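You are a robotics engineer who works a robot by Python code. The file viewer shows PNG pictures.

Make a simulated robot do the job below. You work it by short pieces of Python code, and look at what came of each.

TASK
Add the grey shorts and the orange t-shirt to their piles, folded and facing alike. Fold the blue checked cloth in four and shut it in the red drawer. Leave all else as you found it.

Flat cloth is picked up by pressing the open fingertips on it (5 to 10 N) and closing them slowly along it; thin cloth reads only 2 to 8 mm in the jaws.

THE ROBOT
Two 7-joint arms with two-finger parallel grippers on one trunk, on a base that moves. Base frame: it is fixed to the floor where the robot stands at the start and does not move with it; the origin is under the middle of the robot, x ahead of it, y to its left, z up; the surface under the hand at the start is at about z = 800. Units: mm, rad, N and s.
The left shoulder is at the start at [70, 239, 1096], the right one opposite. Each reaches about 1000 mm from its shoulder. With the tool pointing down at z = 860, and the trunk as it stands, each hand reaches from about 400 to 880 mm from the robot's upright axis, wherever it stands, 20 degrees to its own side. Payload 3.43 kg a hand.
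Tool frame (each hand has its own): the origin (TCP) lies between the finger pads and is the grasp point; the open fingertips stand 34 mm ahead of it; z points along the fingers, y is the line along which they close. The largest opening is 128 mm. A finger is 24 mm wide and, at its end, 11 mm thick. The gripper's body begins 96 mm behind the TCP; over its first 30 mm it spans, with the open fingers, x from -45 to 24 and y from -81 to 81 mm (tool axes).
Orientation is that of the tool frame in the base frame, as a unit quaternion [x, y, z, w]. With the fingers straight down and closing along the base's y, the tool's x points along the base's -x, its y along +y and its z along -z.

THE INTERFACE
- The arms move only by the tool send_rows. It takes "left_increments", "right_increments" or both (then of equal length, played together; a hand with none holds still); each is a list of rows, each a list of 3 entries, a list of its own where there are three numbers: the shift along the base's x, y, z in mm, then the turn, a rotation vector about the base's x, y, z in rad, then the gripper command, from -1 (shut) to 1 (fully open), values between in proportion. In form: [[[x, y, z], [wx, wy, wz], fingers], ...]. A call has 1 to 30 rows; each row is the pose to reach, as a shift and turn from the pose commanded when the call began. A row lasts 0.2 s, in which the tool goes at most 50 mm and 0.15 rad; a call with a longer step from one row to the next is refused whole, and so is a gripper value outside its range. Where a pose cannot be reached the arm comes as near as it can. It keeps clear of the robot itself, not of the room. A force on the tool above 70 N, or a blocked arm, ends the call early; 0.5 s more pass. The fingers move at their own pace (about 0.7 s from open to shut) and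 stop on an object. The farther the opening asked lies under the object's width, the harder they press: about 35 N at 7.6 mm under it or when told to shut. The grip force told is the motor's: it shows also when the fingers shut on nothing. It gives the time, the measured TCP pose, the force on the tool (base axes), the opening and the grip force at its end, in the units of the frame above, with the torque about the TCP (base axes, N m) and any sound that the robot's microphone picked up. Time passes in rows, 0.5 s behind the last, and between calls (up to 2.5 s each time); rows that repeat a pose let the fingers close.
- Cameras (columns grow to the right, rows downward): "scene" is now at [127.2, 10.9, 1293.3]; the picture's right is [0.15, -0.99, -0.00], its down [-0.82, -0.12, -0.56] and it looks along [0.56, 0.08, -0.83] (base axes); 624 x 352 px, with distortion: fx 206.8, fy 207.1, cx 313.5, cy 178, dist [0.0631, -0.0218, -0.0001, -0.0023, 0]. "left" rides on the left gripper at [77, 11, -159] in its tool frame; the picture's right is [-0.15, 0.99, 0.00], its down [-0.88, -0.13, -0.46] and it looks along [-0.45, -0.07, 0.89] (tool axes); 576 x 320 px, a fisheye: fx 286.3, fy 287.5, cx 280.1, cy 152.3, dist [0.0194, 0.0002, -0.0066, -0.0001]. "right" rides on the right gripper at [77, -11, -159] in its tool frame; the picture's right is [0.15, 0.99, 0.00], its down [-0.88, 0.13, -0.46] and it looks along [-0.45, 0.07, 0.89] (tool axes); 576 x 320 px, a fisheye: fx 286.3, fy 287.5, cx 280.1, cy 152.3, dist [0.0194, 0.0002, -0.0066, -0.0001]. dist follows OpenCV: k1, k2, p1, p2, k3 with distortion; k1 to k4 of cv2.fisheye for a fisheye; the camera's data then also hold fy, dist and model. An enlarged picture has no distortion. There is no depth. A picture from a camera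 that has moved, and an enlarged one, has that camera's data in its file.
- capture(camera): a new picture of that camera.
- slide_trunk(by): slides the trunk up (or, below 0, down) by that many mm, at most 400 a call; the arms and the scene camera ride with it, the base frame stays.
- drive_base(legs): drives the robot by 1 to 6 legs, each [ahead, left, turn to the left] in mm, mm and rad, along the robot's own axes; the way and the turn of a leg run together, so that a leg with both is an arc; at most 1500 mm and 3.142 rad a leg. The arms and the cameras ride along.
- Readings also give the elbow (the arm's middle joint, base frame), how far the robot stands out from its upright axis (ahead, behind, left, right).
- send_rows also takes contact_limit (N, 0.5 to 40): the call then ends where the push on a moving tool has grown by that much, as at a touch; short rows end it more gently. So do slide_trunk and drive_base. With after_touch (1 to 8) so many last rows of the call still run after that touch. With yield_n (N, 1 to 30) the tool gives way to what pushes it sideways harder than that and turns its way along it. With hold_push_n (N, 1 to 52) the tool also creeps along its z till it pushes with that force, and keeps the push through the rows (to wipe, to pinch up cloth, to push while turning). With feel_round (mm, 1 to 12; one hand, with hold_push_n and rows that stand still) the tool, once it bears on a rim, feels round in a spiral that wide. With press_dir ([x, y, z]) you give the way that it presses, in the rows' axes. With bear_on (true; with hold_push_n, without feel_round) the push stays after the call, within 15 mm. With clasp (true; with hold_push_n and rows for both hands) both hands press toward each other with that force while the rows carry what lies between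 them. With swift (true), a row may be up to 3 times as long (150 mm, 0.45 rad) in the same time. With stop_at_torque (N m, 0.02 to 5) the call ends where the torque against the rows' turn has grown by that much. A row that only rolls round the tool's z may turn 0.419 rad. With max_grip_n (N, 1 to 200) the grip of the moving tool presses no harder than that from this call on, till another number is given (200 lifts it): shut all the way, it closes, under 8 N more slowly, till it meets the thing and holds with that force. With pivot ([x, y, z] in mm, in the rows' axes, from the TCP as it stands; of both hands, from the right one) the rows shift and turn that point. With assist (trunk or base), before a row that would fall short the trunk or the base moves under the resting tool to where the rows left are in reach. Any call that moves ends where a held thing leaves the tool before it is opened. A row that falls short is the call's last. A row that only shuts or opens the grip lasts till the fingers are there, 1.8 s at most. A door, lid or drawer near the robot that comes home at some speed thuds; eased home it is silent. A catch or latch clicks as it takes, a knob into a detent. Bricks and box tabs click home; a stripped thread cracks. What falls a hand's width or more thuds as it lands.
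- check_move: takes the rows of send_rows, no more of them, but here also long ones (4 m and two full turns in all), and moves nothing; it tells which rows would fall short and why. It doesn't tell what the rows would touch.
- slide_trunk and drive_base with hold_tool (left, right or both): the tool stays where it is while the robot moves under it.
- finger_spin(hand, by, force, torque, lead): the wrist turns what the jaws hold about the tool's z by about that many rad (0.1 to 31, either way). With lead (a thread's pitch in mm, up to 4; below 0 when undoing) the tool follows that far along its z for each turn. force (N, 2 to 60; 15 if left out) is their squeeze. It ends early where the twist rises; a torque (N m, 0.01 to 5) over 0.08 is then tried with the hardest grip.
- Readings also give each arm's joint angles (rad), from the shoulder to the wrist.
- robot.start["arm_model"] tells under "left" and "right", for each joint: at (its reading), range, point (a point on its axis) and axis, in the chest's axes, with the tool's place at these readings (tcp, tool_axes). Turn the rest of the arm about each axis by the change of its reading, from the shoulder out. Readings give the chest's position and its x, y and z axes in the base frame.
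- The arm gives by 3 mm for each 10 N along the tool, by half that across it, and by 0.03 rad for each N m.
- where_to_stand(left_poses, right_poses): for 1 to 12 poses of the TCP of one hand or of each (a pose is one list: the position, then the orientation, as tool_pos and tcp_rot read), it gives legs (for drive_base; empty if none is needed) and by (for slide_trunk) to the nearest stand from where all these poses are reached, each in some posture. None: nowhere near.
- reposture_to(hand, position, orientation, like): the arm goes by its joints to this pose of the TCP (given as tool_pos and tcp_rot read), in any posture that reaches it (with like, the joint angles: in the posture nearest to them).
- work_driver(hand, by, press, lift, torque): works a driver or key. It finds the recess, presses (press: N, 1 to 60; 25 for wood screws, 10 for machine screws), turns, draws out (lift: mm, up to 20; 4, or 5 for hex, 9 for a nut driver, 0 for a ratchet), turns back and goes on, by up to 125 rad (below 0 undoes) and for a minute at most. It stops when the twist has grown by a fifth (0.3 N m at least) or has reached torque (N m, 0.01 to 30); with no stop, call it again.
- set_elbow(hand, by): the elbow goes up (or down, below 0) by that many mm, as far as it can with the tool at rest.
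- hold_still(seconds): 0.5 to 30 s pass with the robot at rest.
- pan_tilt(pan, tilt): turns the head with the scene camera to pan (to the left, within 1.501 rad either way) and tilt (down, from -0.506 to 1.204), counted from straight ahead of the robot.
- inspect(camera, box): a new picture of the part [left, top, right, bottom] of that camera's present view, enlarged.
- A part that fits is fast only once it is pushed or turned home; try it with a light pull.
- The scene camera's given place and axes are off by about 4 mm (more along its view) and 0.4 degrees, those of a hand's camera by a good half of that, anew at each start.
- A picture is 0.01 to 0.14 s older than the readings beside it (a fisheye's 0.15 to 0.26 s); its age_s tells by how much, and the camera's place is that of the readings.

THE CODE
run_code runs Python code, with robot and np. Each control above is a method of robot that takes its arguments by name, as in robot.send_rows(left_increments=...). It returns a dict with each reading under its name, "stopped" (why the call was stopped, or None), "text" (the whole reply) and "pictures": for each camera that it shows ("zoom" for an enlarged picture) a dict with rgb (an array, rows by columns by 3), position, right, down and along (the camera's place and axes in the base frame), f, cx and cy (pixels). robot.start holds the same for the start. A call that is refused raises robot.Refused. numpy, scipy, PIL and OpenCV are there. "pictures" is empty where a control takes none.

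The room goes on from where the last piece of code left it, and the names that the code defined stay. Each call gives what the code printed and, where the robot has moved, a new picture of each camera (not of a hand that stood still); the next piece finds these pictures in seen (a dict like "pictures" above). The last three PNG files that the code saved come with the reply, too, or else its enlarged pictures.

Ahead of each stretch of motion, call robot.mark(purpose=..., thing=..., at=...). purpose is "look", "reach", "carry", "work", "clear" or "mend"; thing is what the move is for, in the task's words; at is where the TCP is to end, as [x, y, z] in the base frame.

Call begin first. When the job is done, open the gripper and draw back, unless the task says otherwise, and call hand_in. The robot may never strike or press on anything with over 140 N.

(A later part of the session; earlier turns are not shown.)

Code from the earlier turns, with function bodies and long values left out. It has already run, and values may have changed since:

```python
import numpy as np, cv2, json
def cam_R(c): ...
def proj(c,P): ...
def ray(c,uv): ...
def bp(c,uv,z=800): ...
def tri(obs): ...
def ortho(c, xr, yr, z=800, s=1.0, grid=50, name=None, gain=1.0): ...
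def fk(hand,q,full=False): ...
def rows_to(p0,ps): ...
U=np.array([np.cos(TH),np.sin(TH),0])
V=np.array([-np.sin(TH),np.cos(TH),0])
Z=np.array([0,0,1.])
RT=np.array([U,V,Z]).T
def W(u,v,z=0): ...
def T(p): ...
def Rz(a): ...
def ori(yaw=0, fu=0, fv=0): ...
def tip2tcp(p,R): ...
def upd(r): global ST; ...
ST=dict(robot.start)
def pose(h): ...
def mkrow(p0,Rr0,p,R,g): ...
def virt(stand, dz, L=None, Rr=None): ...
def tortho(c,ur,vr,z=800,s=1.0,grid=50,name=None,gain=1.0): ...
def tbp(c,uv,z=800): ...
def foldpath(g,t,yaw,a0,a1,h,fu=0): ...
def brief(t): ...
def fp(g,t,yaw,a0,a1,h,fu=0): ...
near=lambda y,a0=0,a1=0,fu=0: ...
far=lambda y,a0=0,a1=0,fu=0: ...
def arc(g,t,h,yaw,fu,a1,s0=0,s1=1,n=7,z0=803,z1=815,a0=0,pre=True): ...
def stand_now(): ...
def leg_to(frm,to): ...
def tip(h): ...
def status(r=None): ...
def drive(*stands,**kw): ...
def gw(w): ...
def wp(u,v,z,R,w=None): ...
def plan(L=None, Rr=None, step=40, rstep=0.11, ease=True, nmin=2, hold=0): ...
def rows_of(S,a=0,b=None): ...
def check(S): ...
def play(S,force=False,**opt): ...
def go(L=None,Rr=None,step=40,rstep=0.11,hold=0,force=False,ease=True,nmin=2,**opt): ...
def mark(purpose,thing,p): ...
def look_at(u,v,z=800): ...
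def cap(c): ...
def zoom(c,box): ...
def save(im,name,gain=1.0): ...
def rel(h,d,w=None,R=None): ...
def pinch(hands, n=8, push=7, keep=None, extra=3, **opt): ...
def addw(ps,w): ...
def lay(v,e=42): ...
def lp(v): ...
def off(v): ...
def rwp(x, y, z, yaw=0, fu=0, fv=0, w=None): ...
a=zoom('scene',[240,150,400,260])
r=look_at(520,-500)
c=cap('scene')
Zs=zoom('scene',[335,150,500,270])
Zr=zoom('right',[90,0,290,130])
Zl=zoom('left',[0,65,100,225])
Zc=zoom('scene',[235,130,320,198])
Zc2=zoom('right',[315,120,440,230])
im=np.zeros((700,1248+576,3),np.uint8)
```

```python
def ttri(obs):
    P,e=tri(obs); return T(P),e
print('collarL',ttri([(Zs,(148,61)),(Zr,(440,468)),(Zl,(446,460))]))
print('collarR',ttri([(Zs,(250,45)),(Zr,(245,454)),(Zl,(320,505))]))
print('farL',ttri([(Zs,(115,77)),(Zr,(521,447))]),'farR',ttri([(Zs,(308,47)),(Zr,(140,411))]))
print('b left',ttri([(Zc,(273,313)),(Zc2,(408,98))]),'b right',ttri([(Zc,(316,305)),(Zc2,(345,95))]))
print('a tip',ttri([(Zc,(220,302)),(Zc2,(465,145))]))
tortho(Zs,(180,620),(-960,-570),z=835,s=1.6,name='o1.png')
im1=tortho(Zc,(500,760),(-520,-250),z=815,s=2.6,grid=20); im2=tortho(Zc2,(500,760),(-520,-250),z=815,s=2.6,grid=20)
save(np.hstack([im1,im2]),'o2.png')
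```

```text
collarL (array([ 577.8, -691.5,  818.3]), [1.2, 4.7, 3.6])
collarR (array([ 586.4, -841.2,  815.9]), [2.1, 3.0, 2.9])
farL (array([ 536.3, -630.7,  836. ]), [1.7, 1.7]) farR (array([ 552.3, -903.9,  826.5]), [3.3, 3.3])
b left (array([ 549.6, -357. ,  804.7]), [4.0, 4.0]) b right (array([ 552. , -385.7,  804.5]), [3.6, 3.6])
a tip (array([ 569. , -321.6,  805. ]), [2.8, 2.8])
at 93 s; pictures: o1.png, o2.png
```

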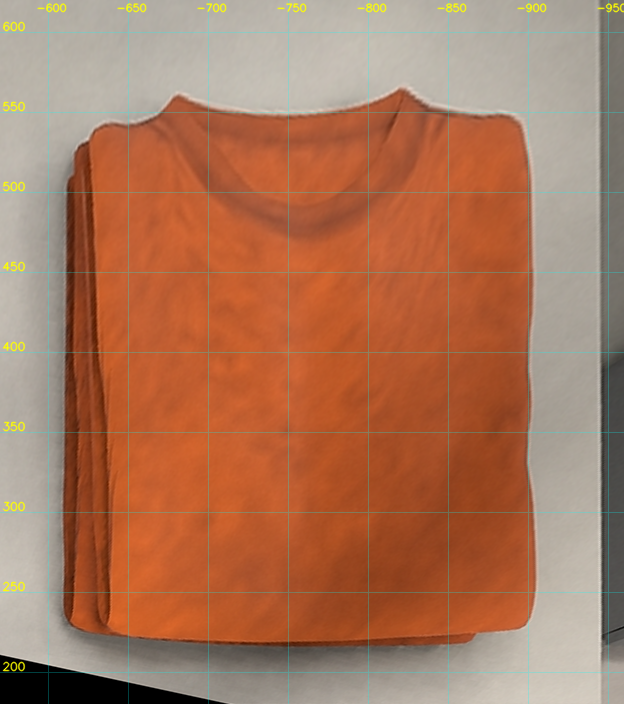

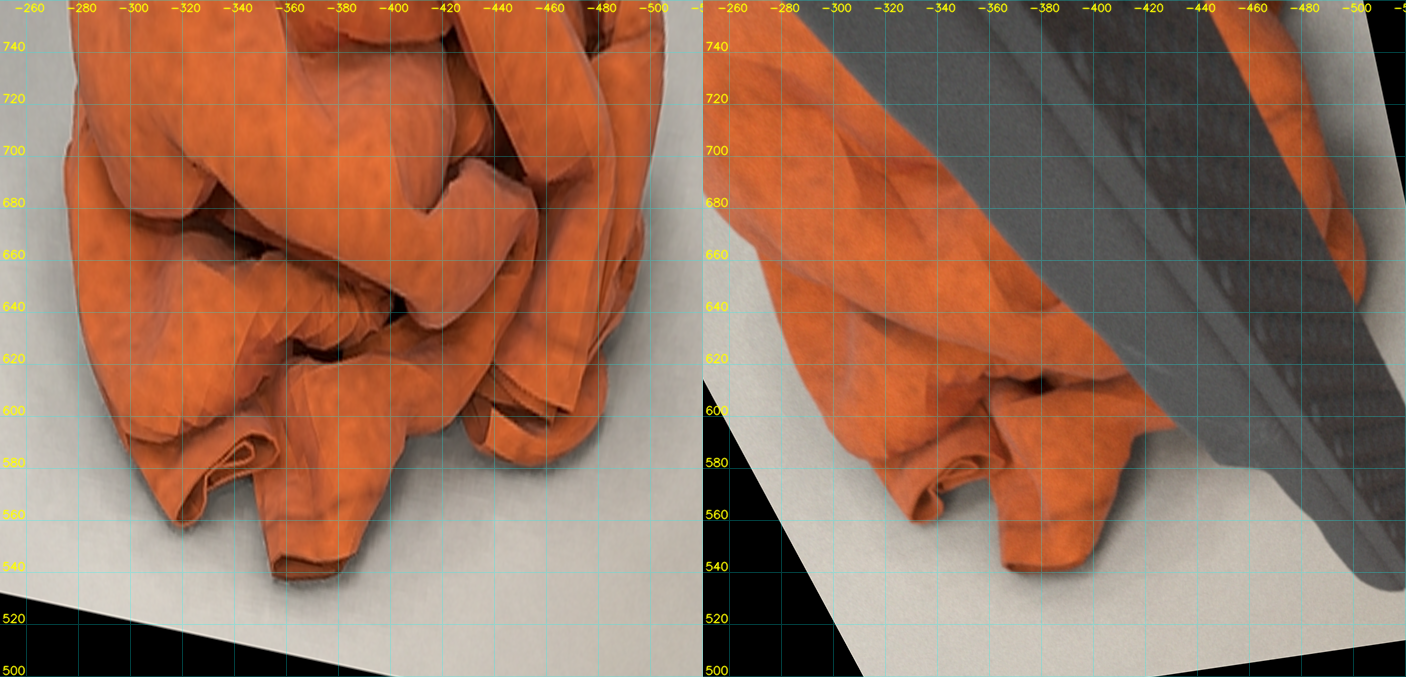

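```python
Rg=ori(0,10)
mark('reach','orange t-shirt',wp(554,-379,803,Rg)[0])
r=go(None,[wp(525,-410,930,Rg,56),wp(548,-379,840,Rg,54)]); status(r)
z=zoom('right',[200,50,370,190]); save(z,'z1.png',1.2)
tortho(z,(500,680),(-470,-290),z=812,s=3.2,grid=20,name='o1.png',gain=1.2)
```

```text
> right joints allow a turn about the tool's z of: [4.887, -1.047]
l tip [ 420.4 -107.7 1059.6] w 71.3 gf 0.1 F [-0.2, 0.9, 0.6] q [2.04, 0.89, -1.51, 1.98, 1.86, -1.76, 0.95]
r tip [ 547.5 -378.   839.8] w 53.9 gf 0.1 F [0.4, -0.9, 0.0] q [1.74, 0.23, -1.78, 1.54, -1.57, 1.36, -1.85]
stand (np.float64(-124.6), np.float64(-376.1), np.float64(-0.63)) chest z 1090.1 t 96.3
at 96 s; pictures: scene, right, z1.png, o1.png
```

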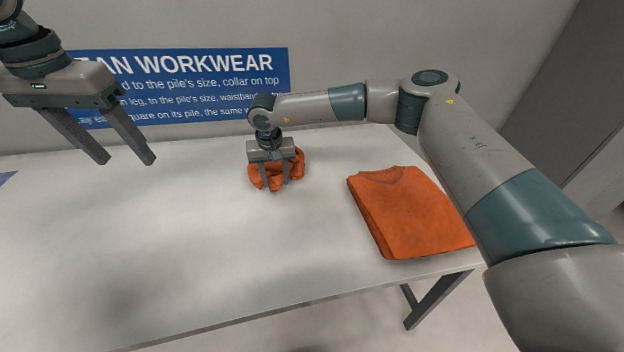

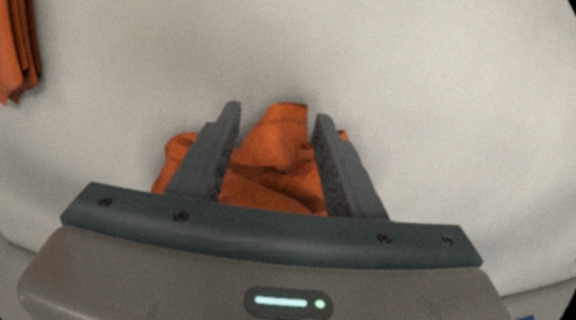

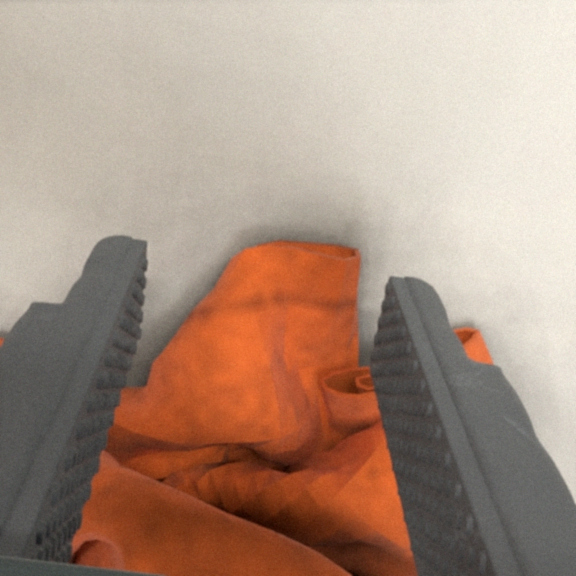

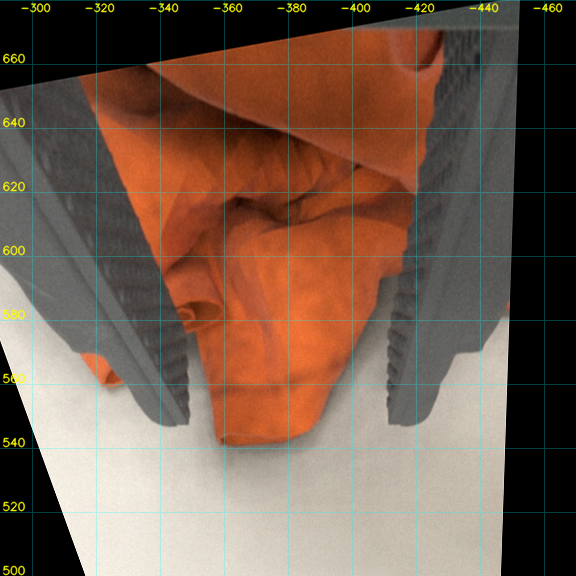

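```python
S={'right':[wp(551,-376,826,Rg,54),wp(554,-376,812,Rg,54),wp(555,-376,805,Rg,54)]+[wp(555,-376,802.5,Rg,54)]*2}
r=play(S,hold_push_n=5,press_dir=[0,0,-1]); status(r)
r=pinch(['right'],n=5,push=5,extra=2); status(r)
mark('work','orange t-shirt',W(520,-300,1720))
r=go(None,[wp(560,-372,900,Rg,0),wp(570,-340,1150,ori(0,35),0),wp(540,-300,1400,ori(0,65),0)],step=42); status(r)
```

```text
> right joints allow a turn about the tool's z of: [4.887, -1.047]
l tip [ 419.7 -107.6 1059.6] w 71.3 gf 0.2 F [0.0, 0.8, 0.7] q [2.04, 0.89, -1.51, 1.97, 1.86, -1.76, 0.95]
r tip [ 554.9 -376.3  801.7] w 54.2 gf 0.3 F [-2.6, -1.8, 15.3] q [1.68, 0.22, -1.8, 1.49, -1.61, 1.32, -1.86]
stand (np.float64(-124.6), np.float64(-376.1), np.float64(-0.63)) chest z 1090.3 t 97.8
  > right joints allow a turn about the tool's z of: [4.887, -1.047]
l tip [ 420.3 -107.7 1059.6] w 71.3 gf 0.0 F [0.1, 1.0, 0.4] q [2.04, 0.89, -1.51, 1.97, 1.86, -1.76, 0.95]
r tip [ 555.2 -375.9  801.7] w 5.0 gf 34.8 F [1.0, -1.1, 5.4] q [1.68, 0.22, -1.8, 1.5, -1.61, 1.32, -1.86]
stand (np.float64(-124.6), np.float64(-376.1), np.float64(-0.63)) chest z 1090.1 t 100.5
  > right joints allow a turn about the tool's z of: [5.061, -1.047]
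l tip [ 420.5 -107.6 1059.5] w 71.3 gf 0.0 F [-0.1, 0.8, 0.2] q [2.04, 0.89, -1.51, 1.97, 1.86, -1.76, 0.95]
r tip [ 539.8 -300.9 1398.5] w 5.0 gf 35.1 F [1.8, -1.9, -0.5] q [2.46, 0.09, -1.57, 1.4, -1.8, 1.5, -1.82]
stand (np.float64(-124.6), np.float64(-376.1), np.float64(-0.63)) chest z 1089.2 t 105.8
at 106 s; pictures: scene, right
```

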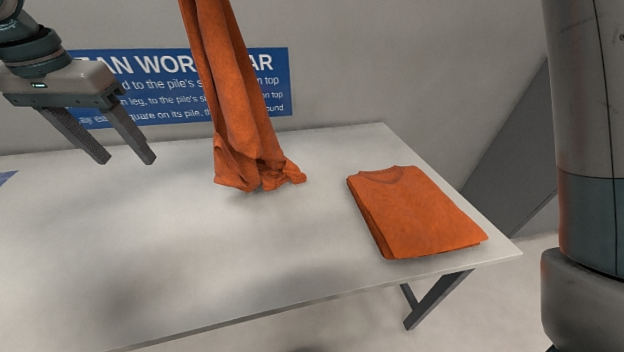

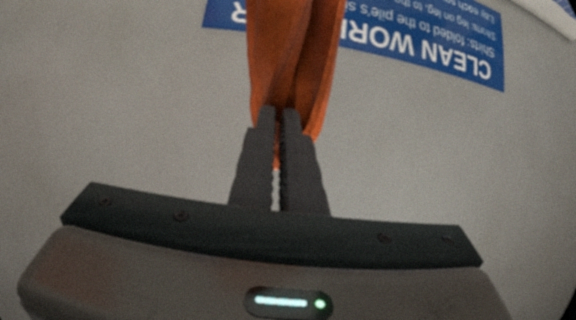

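```python
r=upd(robot.slide_trunk(by=270)); status(r)
r=look_at(540,-300,1250)
c=cap('scene'); 
uv=proj(c,np.array([W(540,-300,z) for z in (1680,1400,1100,800)])); print(uv)
```

```text
l tip [ 420.9 -107.1 1328.8] w 71.3 gf 0.0 F [-0.6, 0.7, -0.1] q [2.04, 0.89, -1.51, 1.98, 1.86, -1.76, 0.95]
r tip [ 540.7 -300.4 1667.7] w 5.0 gf 35.1 F [1.9, -2.0, -0.4] q [2.46, 0.09, -1.57, 1.41, -1.8, 1.5, -1.82]
stand (np.float64(-124.6), np.float64(-376.1), np.float64(-0.63)) chest z 1359.4 t 113.6
[[315.78783758  15.66525979]
 [315.27916169 151.12171293]
 [314.79866747 236.00488573]
 [314.40314657 293.43100931]]
at 116 s; pictures: scene, right, left
```

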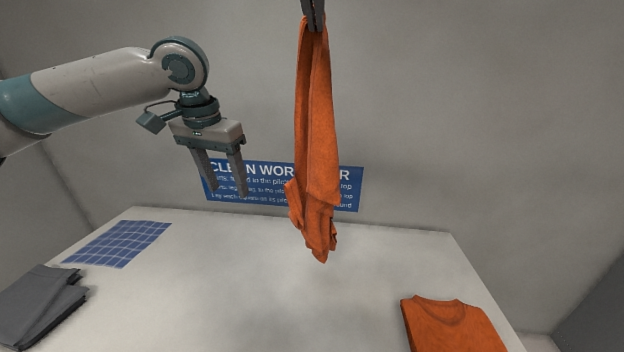

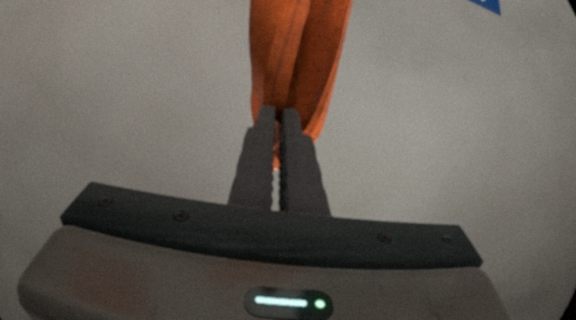

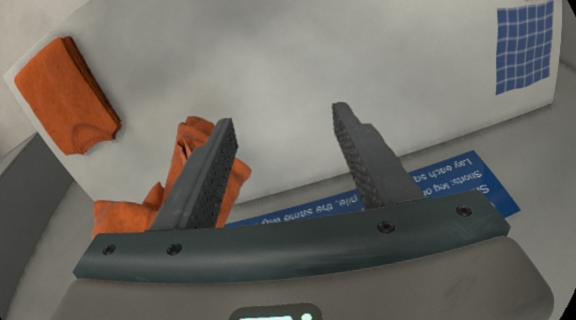

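```python
def vortho(c,u,vr,zr,s=1.5,grid=50,gain=1.0):
    zs=np.arange(zr[1],zr[0],-1/s); vs=np.arange(vr[1],vr[0],-1/s)
    Zg,Vg=np.meshgrid(zs,vs,indexing='ij')
    P=u*U+Vg[...,None]*V+Zg[...,None]*Z
    uv=proj(c,P).astype(np.float32)
    im=cv2.remap(np.ascontiguousarray(c['rgb']),uv[...,0],uv[...,1],cv2.INTER_CUBIC)
    return im
def vmosaic(cam,u,vr,zr,s=1.5,n=4,grid=50,gain=1.0):
    c=cap(cam); out=vortho(c,u,vr,zr,s); zz=np.linspace(zr[1],zr[0],n+1); zs=[]
    for a,b in zip(zz[:-1],zz[1:]):
        uv=proj(c,np.array([W(u,v,z) for v in vr for z in(a,b)])); H,Wd=c['rgb'].shape[:2]
        box=[max(0,uv[:,0].min()-2),max(0,uv[:,1].min()-2),min(Wd,uv[:,0].max()+2),min(H,uv[:,1].max()+2)]
        if box[2]-box[0]<5 or box[3]-box[1]<5: continue
        zc=zoom(cam,box); zs.append(zc); im=vortho(zc,u,vr,zr,s); i0=int((zr[1]-a)*s); i1=int((zr[1]-b)*s)
        m=im[i0:i1].min(2)>3; m=cv2.erode(m.astype(np.uint8),np.ones((1,5)))>0; out[i0:i1][m]=im[i0:i1][m]
    out=np.clip(out*float(gain),0,255).astype(np.uint8)
    for z in range(int(np.ceil(zr[0]/grid))*grid,int(zr[1]),grid):
        y=int((zr[1]-z)*s); cv2.line(out,(0,y),(14,y),(0,255,255),1); cv2.putText(out,str(z),(16,y+4),0,0.4,(255,255,0),1,cv2.LINE_AA)
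    for v in range(int(np.ceil(vr[0]/grid))*grid,int(vr[1]),grid):
        x=int((vr[1]-v)*s); cv2.line(out,(x,0),(x,10),(0,255,255),1); cv2.putText(out,str(v),(x-15,22),0,0.4,(255,255,0),1,cv2.LINE_AA)
    return out,zs
im,zs=vmosaic('scene',540,(-440,-160),(880,1720),s=1.6,n=4,gain=1.15); save(im,'o1.png')
z1=zoom('scene',[280,165,350,220]); z2=zoom('scene',[280,210,350,268])
save(np.vstack([cv2.resize(z['rgb'],None,fx=1.6,fy=1.6,interpolation=cv2.INTER_CUBIC) for z in(z1,z2)]),'z1.png',1.2)
z3=zoom('left',[85,105,265,245]); save(z3['rgb'][::-1,::-1],'z2.png',1.4)
```

```text
at 116 s; pictures: o1.png, z1.png, z2.png
```

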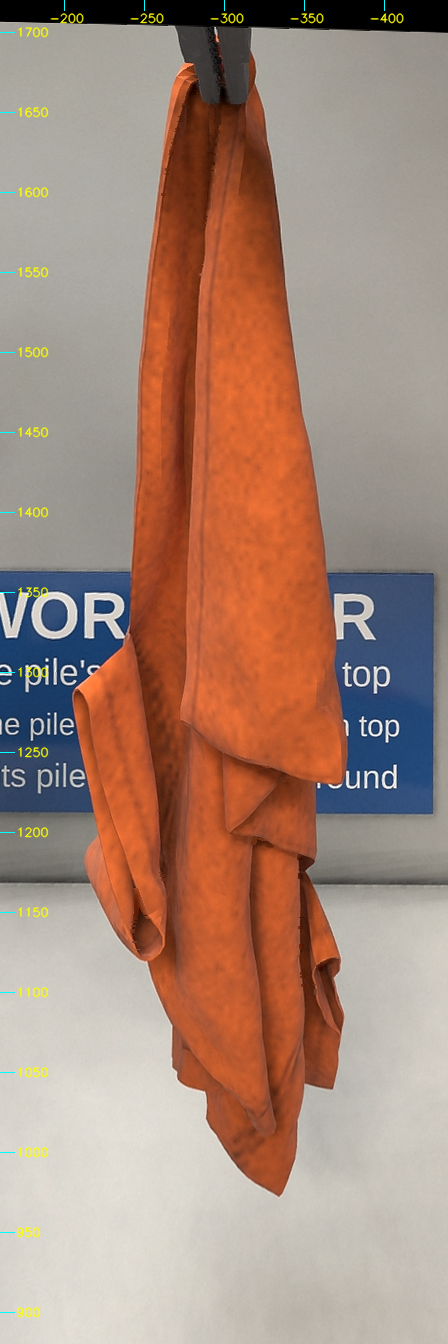

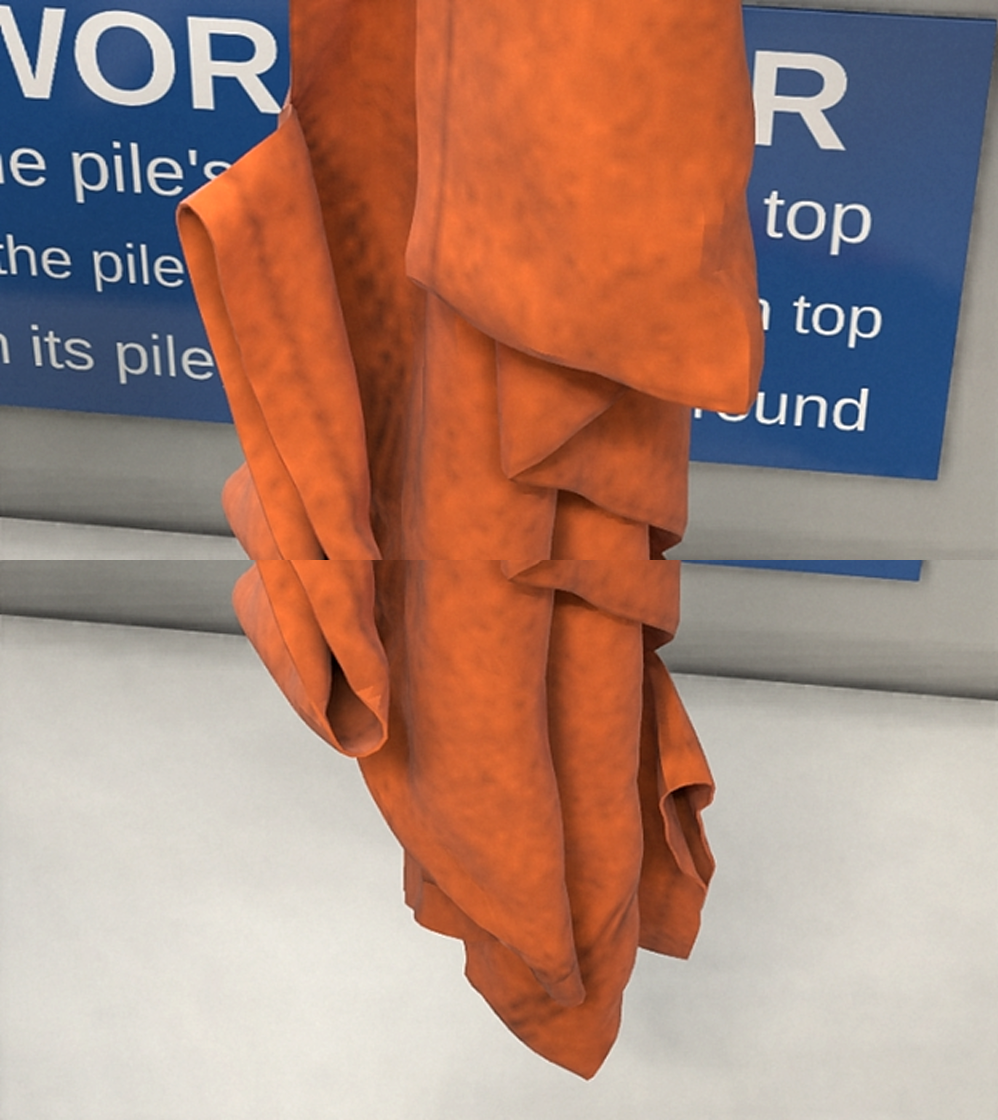

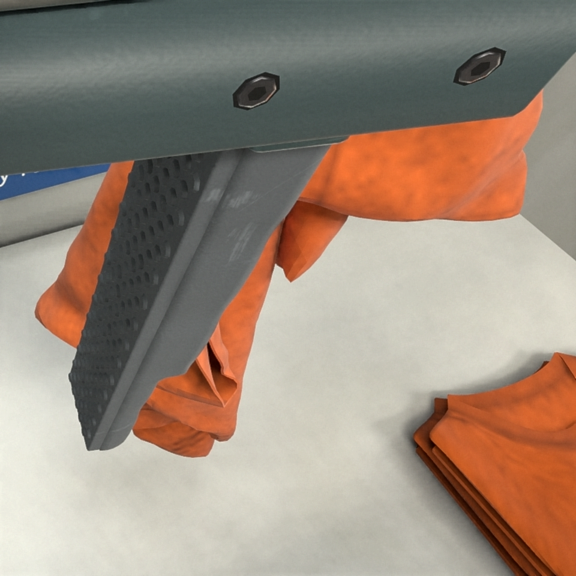

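```python
def ori2(zd,yd):
    z=np.array(zd,float);z/=np.linalg.norm(z);y=np.array(yd,float);y-=z*(y@z);y/=np.linalg.norm(y)
    return RT@np.array([np.cross(y,z),y,z]).T
RB=ori2((0.35,-0.9,-0.3),(-1,-0.35,0))
mark('reach','orange t-shirt',W(480,-280,1300))
r=go([wp(430,-165,1330,RB,45)],hold=1); status(r)
zl=zoom('left',[170,0,400,200]); zs_=zoom('scene',[280,165,350,220])
save(zl,'z1.png',1.3); save(zs_,'z2.png',1.2)
```

```text
> left joints allow a turn about the tool's z of: [5.76, -0.873]
l tip [ 429.6 -165.3 1330.2] w 46.8 gf 0.2 F [-0.5, 2.6, 3.2] q [1.69, 1.38, -1.54, 2.12, 2.48, -0.61, 2.27]
r tip [ 540.4 -300.2 1668.5] w 5.0 gf 34.9 F [1.6, -2.0, -0.7] q [2.46, 0.09, -1.57, 1.41, -1.8, 1.5, -1.82]
stand (np.float64(-124.6), np.float64(-376.1), np.float64(-0.63)) chest z 1359.9 t 122.3
at 122 s; pictures: scene, left, z1.png, z2.png
```

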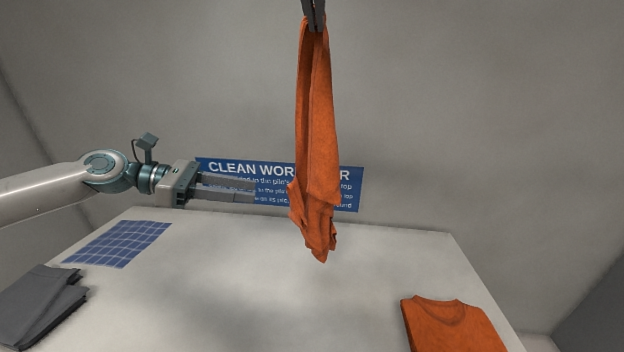

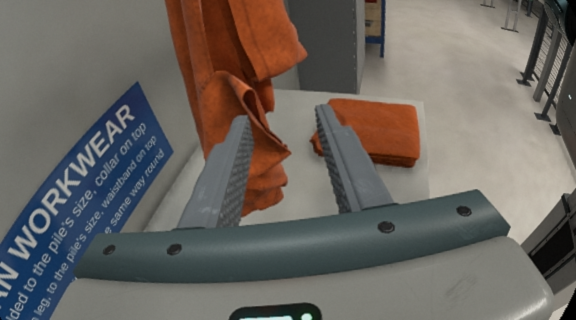

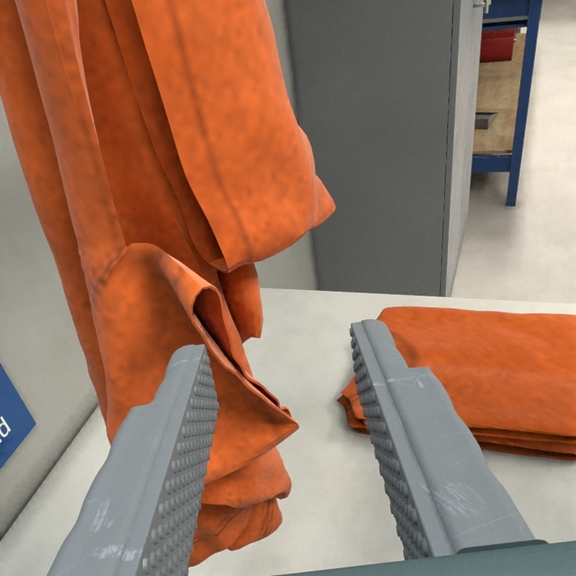

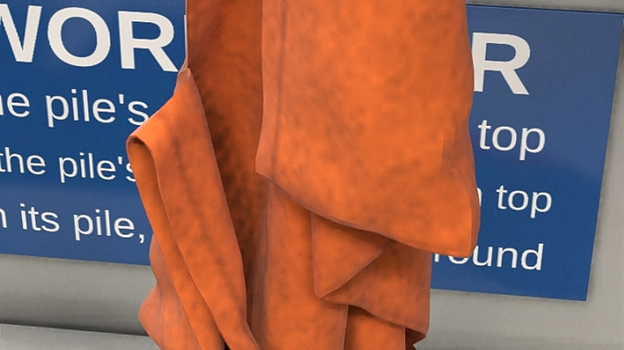

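```python
print('B corner',ttri([(zl,(226,271)),(zs_,(257,172))]))
print('panel right corner',ttri([(zl,(334,208)),(zs_,(473,255))]))
print('sleeve top',ttri([(zl,(205,286)),(zs_,(130,137))]))
print('armpit',ttri([(zl,(95,287)),(zs_,(187,70))]))
z2=zoom('left',[205,20,315,100]); save(z2,'z1.png',1.3)
# hem edge above the corner: rays of the left camera against the scene camera's edge
for pl in [(205,220),(186,180),(160,90)]:
    best=min(((ttri([(zl,pl),(zs_,ps)])) for ps in [(257+ (262-257)*f,172-172*f) for f in np.linspace(0,1.6,60)]),key=lambda t:t[1][0]); print(pl,best)
for pl in [(195,240),(168,150),(135,70)]:
    best=min(((ttri([(zl,pl),(zs_,ps)])) for ps in [(262+ (268-262)*f,172-172*f) for f in np.linspace(0,1.6,60)]),key=lambda t:t[1][0]); print('back layer',pl,best)
```

```text
B corner (array([ 500.7, -279.7, 1294.6]), [0.7, 0.7])
panel right corner (array([ 465.7, -373.1, 1284.1]), [1.0, 1.0])
sleeve top (array([ 485.5, -229.2, 1318. ]), [0.1, 0.1])
armpit (array([ 554.4, -238.2, 1310.8]), [3.1, 3.1])
(205, 220) (array([ 505.8, -280.3, 1322.7]), [0.2, 0.2])
(186, 180) (array([ 511.1, -280.4, 1343.9]), [0.3, 0.3])
(160, 90) (array([ 513.3, -281.6, 1383.8]), [0.1, 0.1])
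back layer (195, 240) (array([ 514.7, -280.9, 1310.9]), [0.3, 0.3])
back layer (168, 150) (array([ 517.6, -282.5, 1356.9]), [0.4, 0.4])
back layer (135, 70) (array([ 523.9, -283.1, 1391.9]), [0.2, 0.2])
at 122 s; pictures: z1.png
```

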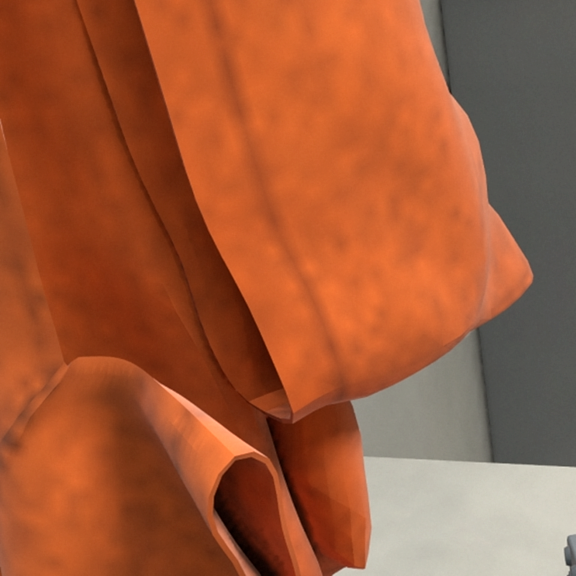

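```python
zd=np.array([-0.1,-0.82,-0.56]);zd/=np.linalg.norm(zd)
RB=ori2(zd,(-1,0.15,0)); tB=np.array([505,-304,1309.])
r=go([wp(*(tB-110*zd+[-25,0,8]),RB,38),wp(*(tB-55*zd),RB,38),wp(*tB,RB,38)],step=22,hold=1); status(r)
save(zoom('left',[200,40,370,190]),'z1.png',1.3); save(zoom('scene',[270,150,350,220]),'z2.png',1.2)
```

```text
> left joints allow a turn about the tool's z of: [5.411, -1.047]
l tip [ 504.6 -304.1 1309.1] w 37.8 gf 0.1 F [0.1, 1.4, 1.9] q [1.76, 0.78, -1.59, 1.59, 2.5, -1.08, 2.09]
r tip [ 540.3 -300.3 1668.6] w 5.0 gf 35.2 F [2.2, -2.3, -0.2] q [2.47, 0.08, -1.57, 1.4, -1.8, 1.5, -1.82]
stand (np.float64(-124.6), np.float64(-376.1), np.float64(-0.63)) chest z 1359.1 t 125.4
at 127 s; pictures: scene, left, z1.png, z2.png
```

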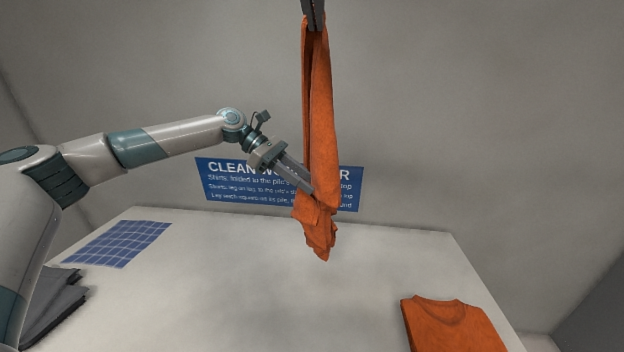

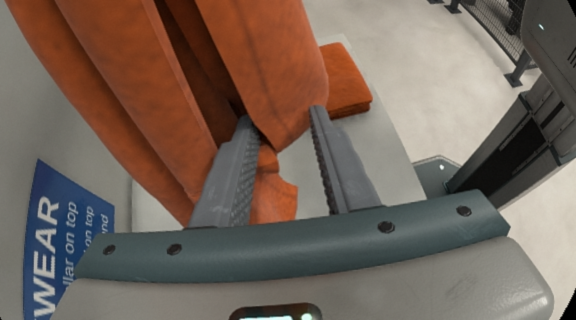

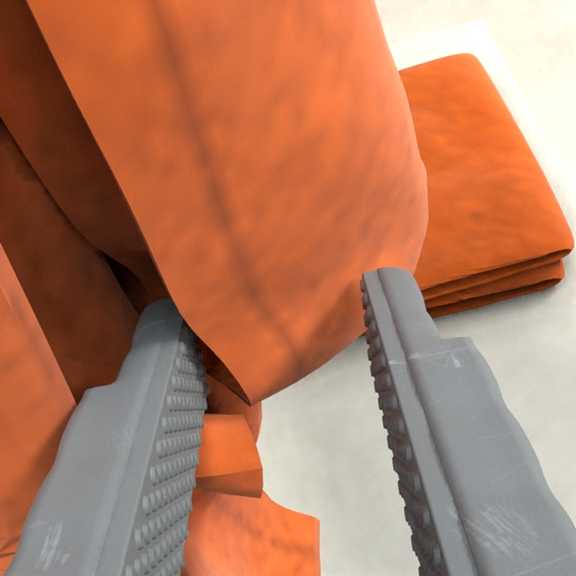

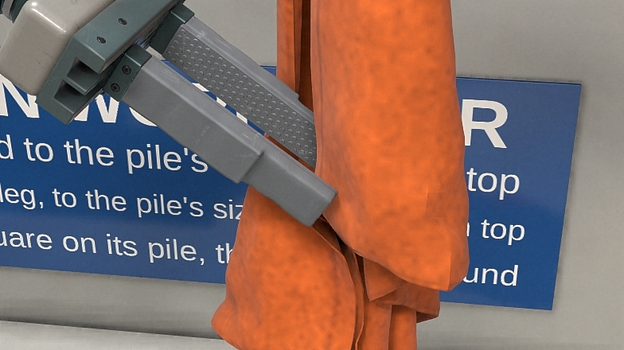

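```python
r=go([wp(*(tB+[3,0,0]),RB,60),wp(*(tB+12*zd+[3,0,-2]),RB,60)],step=10,hold=2); status(r)
save(zoom('left',[200,40,370,190]),'z1.png',1.1); save(zoom('scene',[270,150,350,220]),'z2.png',1.2)
```

```text
> left joints allow a turn about the tool's z of: [5.411, -1.047]
l tip [ 507.2 -314.3 1300.6] w 59.8 gf 0.1 F [0.4, 1.6, 1.9] q [1.75, 0.76, -1.59, 1.59, 2.49, -1.06, 2.09]
r tip [ 540.5 -300.4 1668.4] w 5.0 gf 35.2 F [2.5, -2.2, -0.5] q [2.47, 0.08, -1.57, 1.4, -1.8, 1.5, -1.82]
stand (np.float64(-124.6), np.float64(-376.1), np.float64(-0.63)) chest z 1359.1 t 132.1
at 134 s; pictures: scene, left, z1.png, z2.png
```

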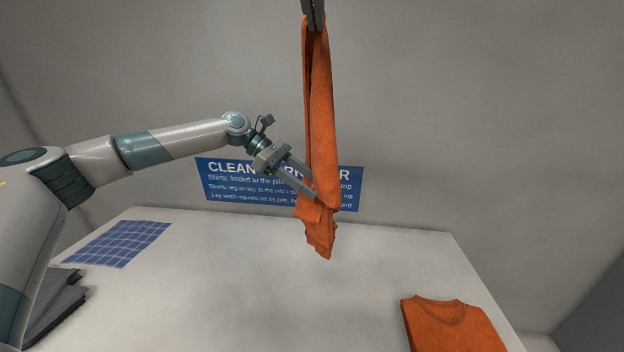

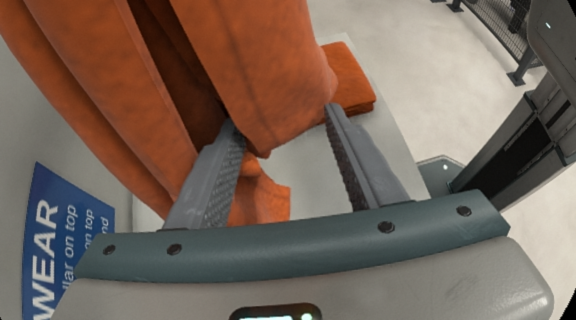

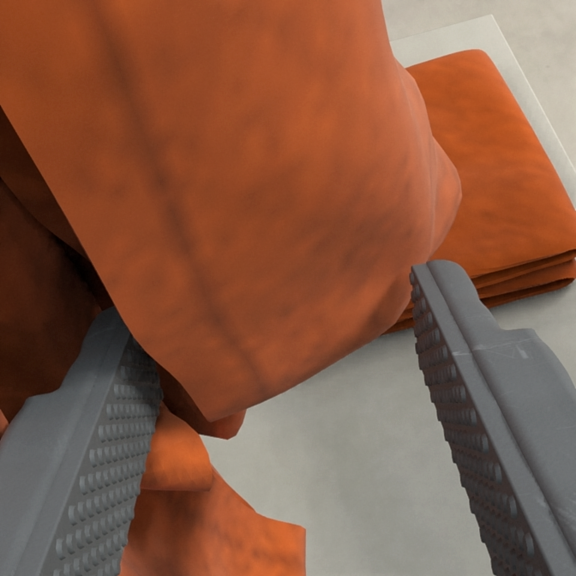

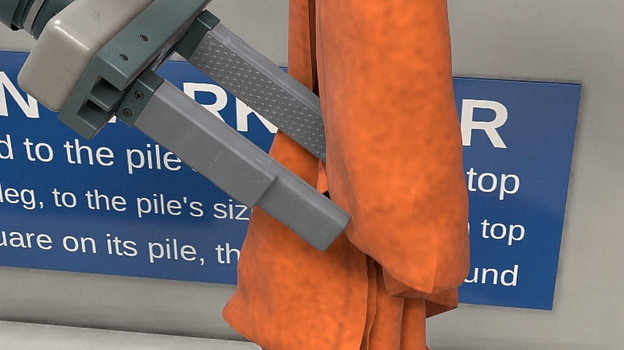

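```python
p=tB+12*zd+[3,0,-2]
r=go([wp(*(p+[4,0,0]),RB,25),wp(*(p+[5,0,0]),RB,0)],nmin=5,hold=2); status(r)
mark('work','orange t-shirt',W(520,-20,1500))
r=go([wp(505,-215,1370,ori2((0.05,-0.75,-0.66),(-1,0,0)),0)],step=25); status(r)
save(zoom('left',[200,40,370,190]),'z1.png',1.1); save(zoom('scene',[230,110,360,230]),'z2.png',1.2)
```

```text
> left joints allow a turn about the tool's z of: [5.411, -1.047]
l tip [ 511.2 -313.4 1299.4] w 2.8 gf 34.7 F [0.0, 1.4, 1.6] q [1.74, 0.76, -1.59, 1.57, 2.49, -1.07, 2.09]
r tip [ 540.3 -300.3 1668.5] w 5.0 gf 35.2 F [2.2, -2.2, -0.6] q [2.47, 0.08, -1.57, 1.4, -1.8, 1.5, -1.82]
stand (np.float64(-124.6), np.float64(-376.1), np.float64(-0.63)) chest z 1359.1 t 135.8
  > left joints allow a turn about the tool's z of: [5.585, -1.047]
l tip [ 504.9 -215.2 1370.6] w 2.8 gf 34.9 F [0.0, 1.6, 1.3] q [1.95, 0.91, -1.63, 1.61, 2.42, -1.18, 2.28]
r tip [ 540.5 -300.1 1668.4] w 5.0 gf 34.9 F [1.9, -1.8, -0.3] q [2.47, 0.09, -1.57, 1.41, -1.8, 1.5, -1.82]
stand (np.float64(-124.6), np.float64(-376.1), np.float64(-0.63)) chest z 1359.7 t 138.4
at 140 s; pictures: scene, left, z1.png, z2.png
```

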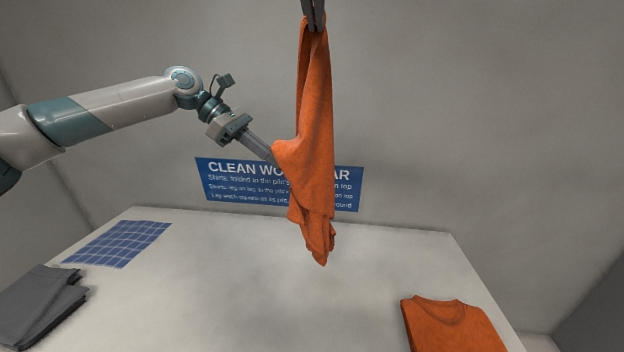

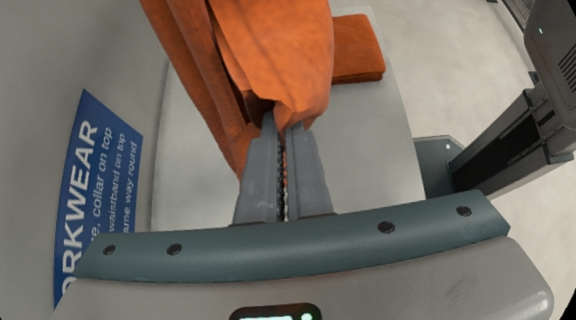

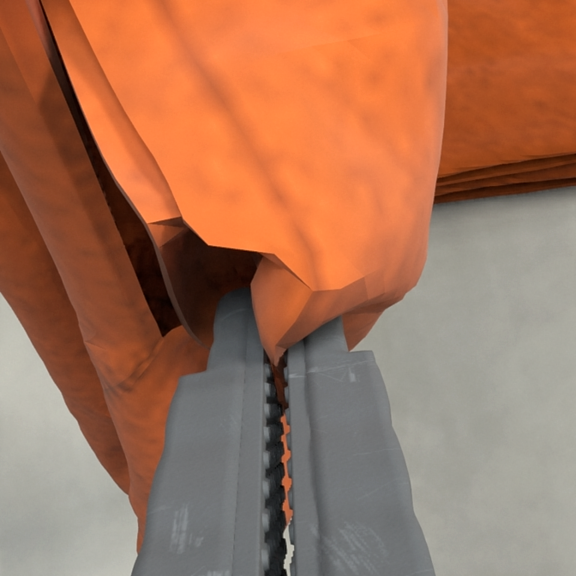

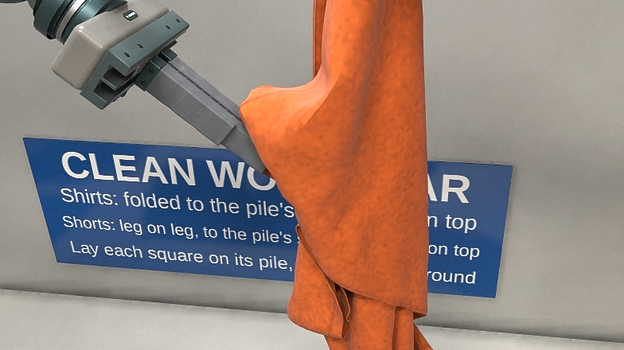

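```python
RL2=ori2((0.35,-0.4,-0.85),(-1,0,0))
r=go([wp(510,-170,1440,ori2((0.2,-0.6,-0.78),(-1,0,0)),0),wp(520,-165,1490,RL2,0)],[wp(535,-400,1620,ori(0,52),0),wp(525,-505,1490,ori(0,35),0)],step=28,hold=3); status(r)
im,zs=vmosaic('scene',525,(-720,40),(800,1560),s=1.3,n=3,gain=1.15); save(im,'o1.png')
```

```text
> left joints allow a turn about the tool's z of: [5.585, -0.524]
  > right joints allow a turn about the tool's z of: [5.061, -0.873]
l tip [ 520.3 -165.8 1489.6] w 2.8 gf 34.9 F [-0.7, 0.7, 0.1] q [2.31, 0.8, -1.7, 1.55, 2.09, -1.42, 2.49]
r tip [ 523.9 -506.4 1490.4] w 5.0 gf 35.4 F [1.1, -0.8, 0.0] q [2.27, 0.52, -1.57, 1.7, -1.48, 1.6, -1.97]
stand (np.float64(-124.6), np.float64(-376.1), np.float64(-0.63)) chest z 1360.8 t 144.4
at 148 s; pictures: scene, right, left, o1.png
```

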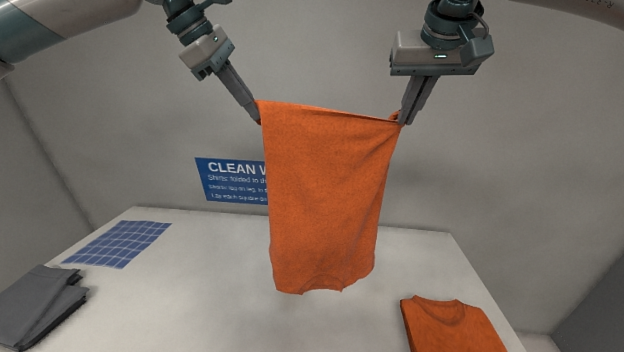

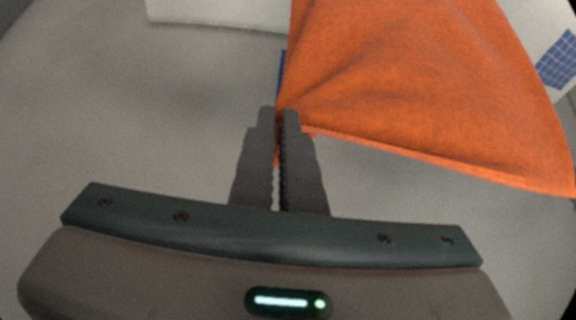

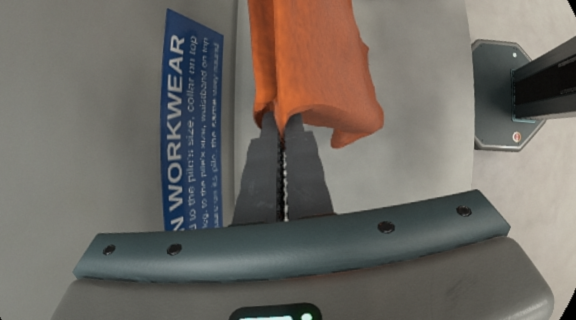

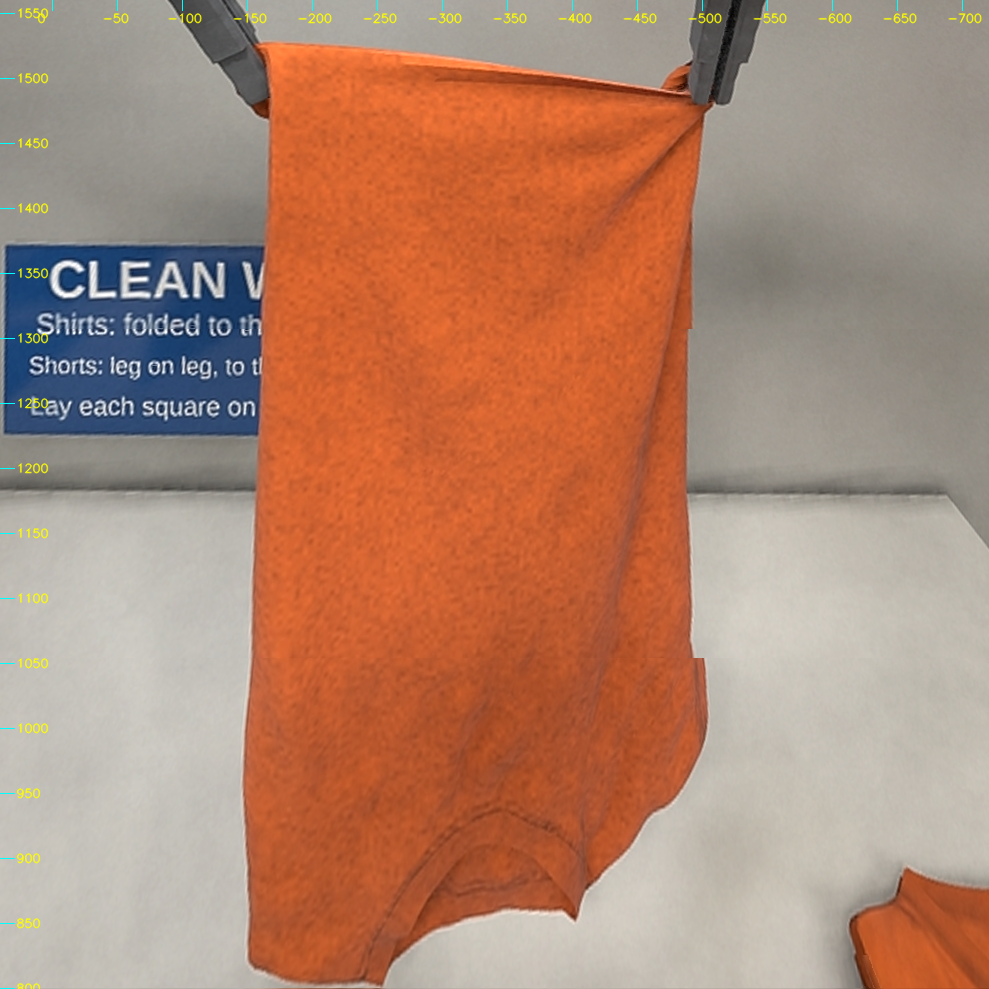

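```python
a=zoom('scene',[225,80,305,150]); b=zoom('scene',[360,85,440,150]); save(np.vstack([a['rgb'],b['rgb']]),'z1.png',1.2)
c=zoom('left',[220,0,410,170]); d=zoom('right',[230,60,380,190]); save(np.hstack([c['rgb'],d['rgb']]),'z2.png',1.1)
e=zoom('scene',[255,215,395,305]); f=zoom('left',[130,0,450,120]); save(np.vstack([e['rgb'][:,:576],f['rgb']]),'z3.png',1.2)
```

```text
at 149 s; pictures: z1.png, z2.png, z3.png
```

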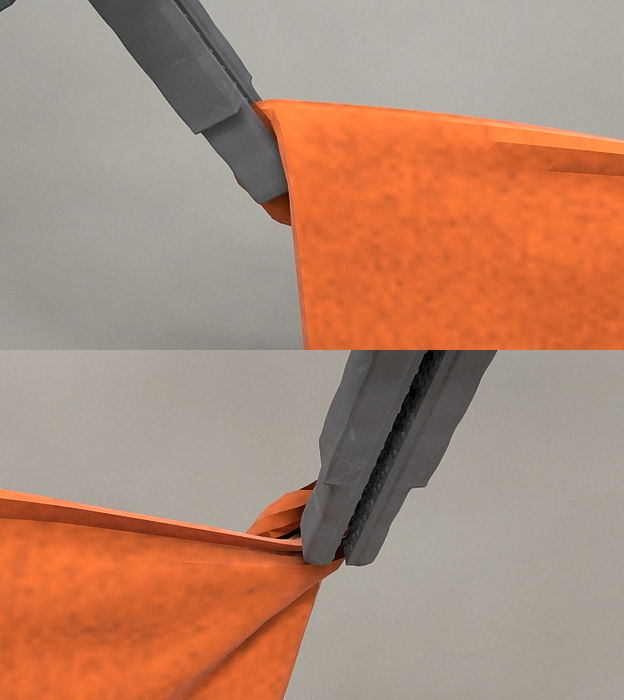

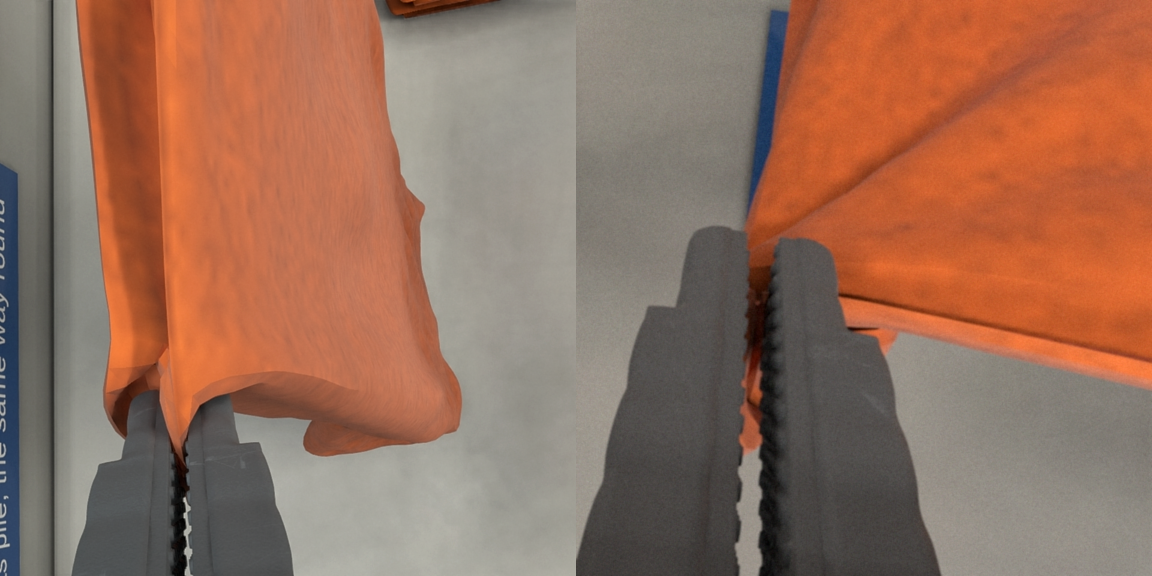

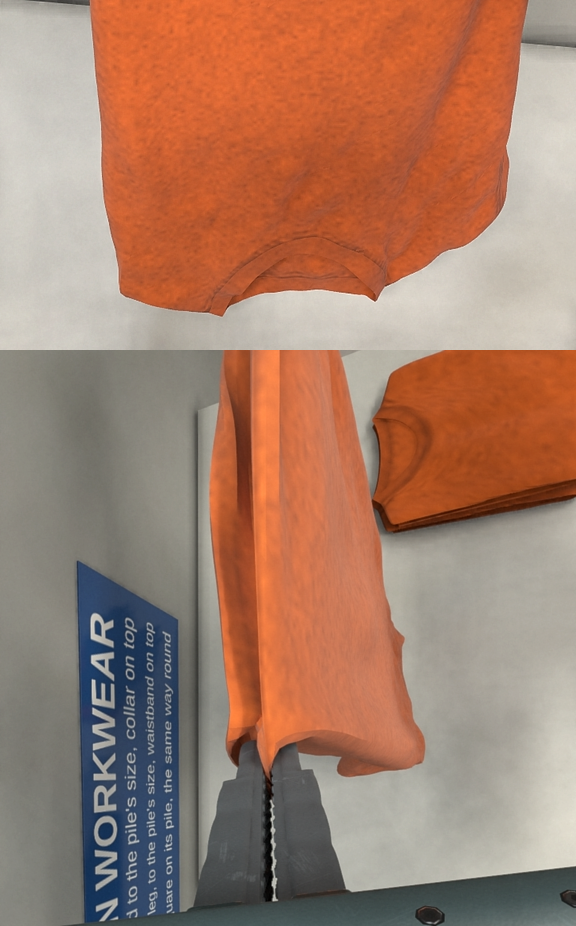

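```python
RL3=ori2((0.35,-0.15,-0.9),(-1,0,0))
r=go([wp(522,-115,1485,RL3,0)],[wp(524,-555,1495,ori(0,35),0)],step=8,ease=False,contact_limit=3); status(r)
im,zs=vmosaic('scene',525,(-720,40),(800,1560),s=1.3,n=3,gain=1.15); save(im,'o1.png')
```

```text
STOPPED: stopped in row 6 (right hand): the force on the tool changed by as much as was asked; the commanded pose now lies on the row's line, as far along as the tool got
  > left joints allow a turn about the tool's z of: [5.411, -0.873]
  > right joints allow a turn about the tool's z of: [5.061, -0.873]
  > stopped in row 6 (right hand): the force on the tool changed by as much as was asked; the commanded pose now lies on the row's line, as far along as the tool got
l tip [ 521.8 -137.2 1485.9] w 2.8 gf 35.0 F [-0.9, -1.4, 0.3] q [2.35, 0.77, -1.75, 1.52, 2.04, -1.51, 2.43]
r tip [ 524.6 -531.9 1493.2] w 5.0 gf 35.3 F [1.4, 1.5, 0.0] q [2.27, 0.58, -1.56, 1.71, -1.48, 1.61, -2.02]
stand (np.float64(-124.6), np.float64(-376.1), np.float64(-0.63)) chest z 1359.9 t 150.7
at 154 s; pictures: scene, right, left, o1.png
```

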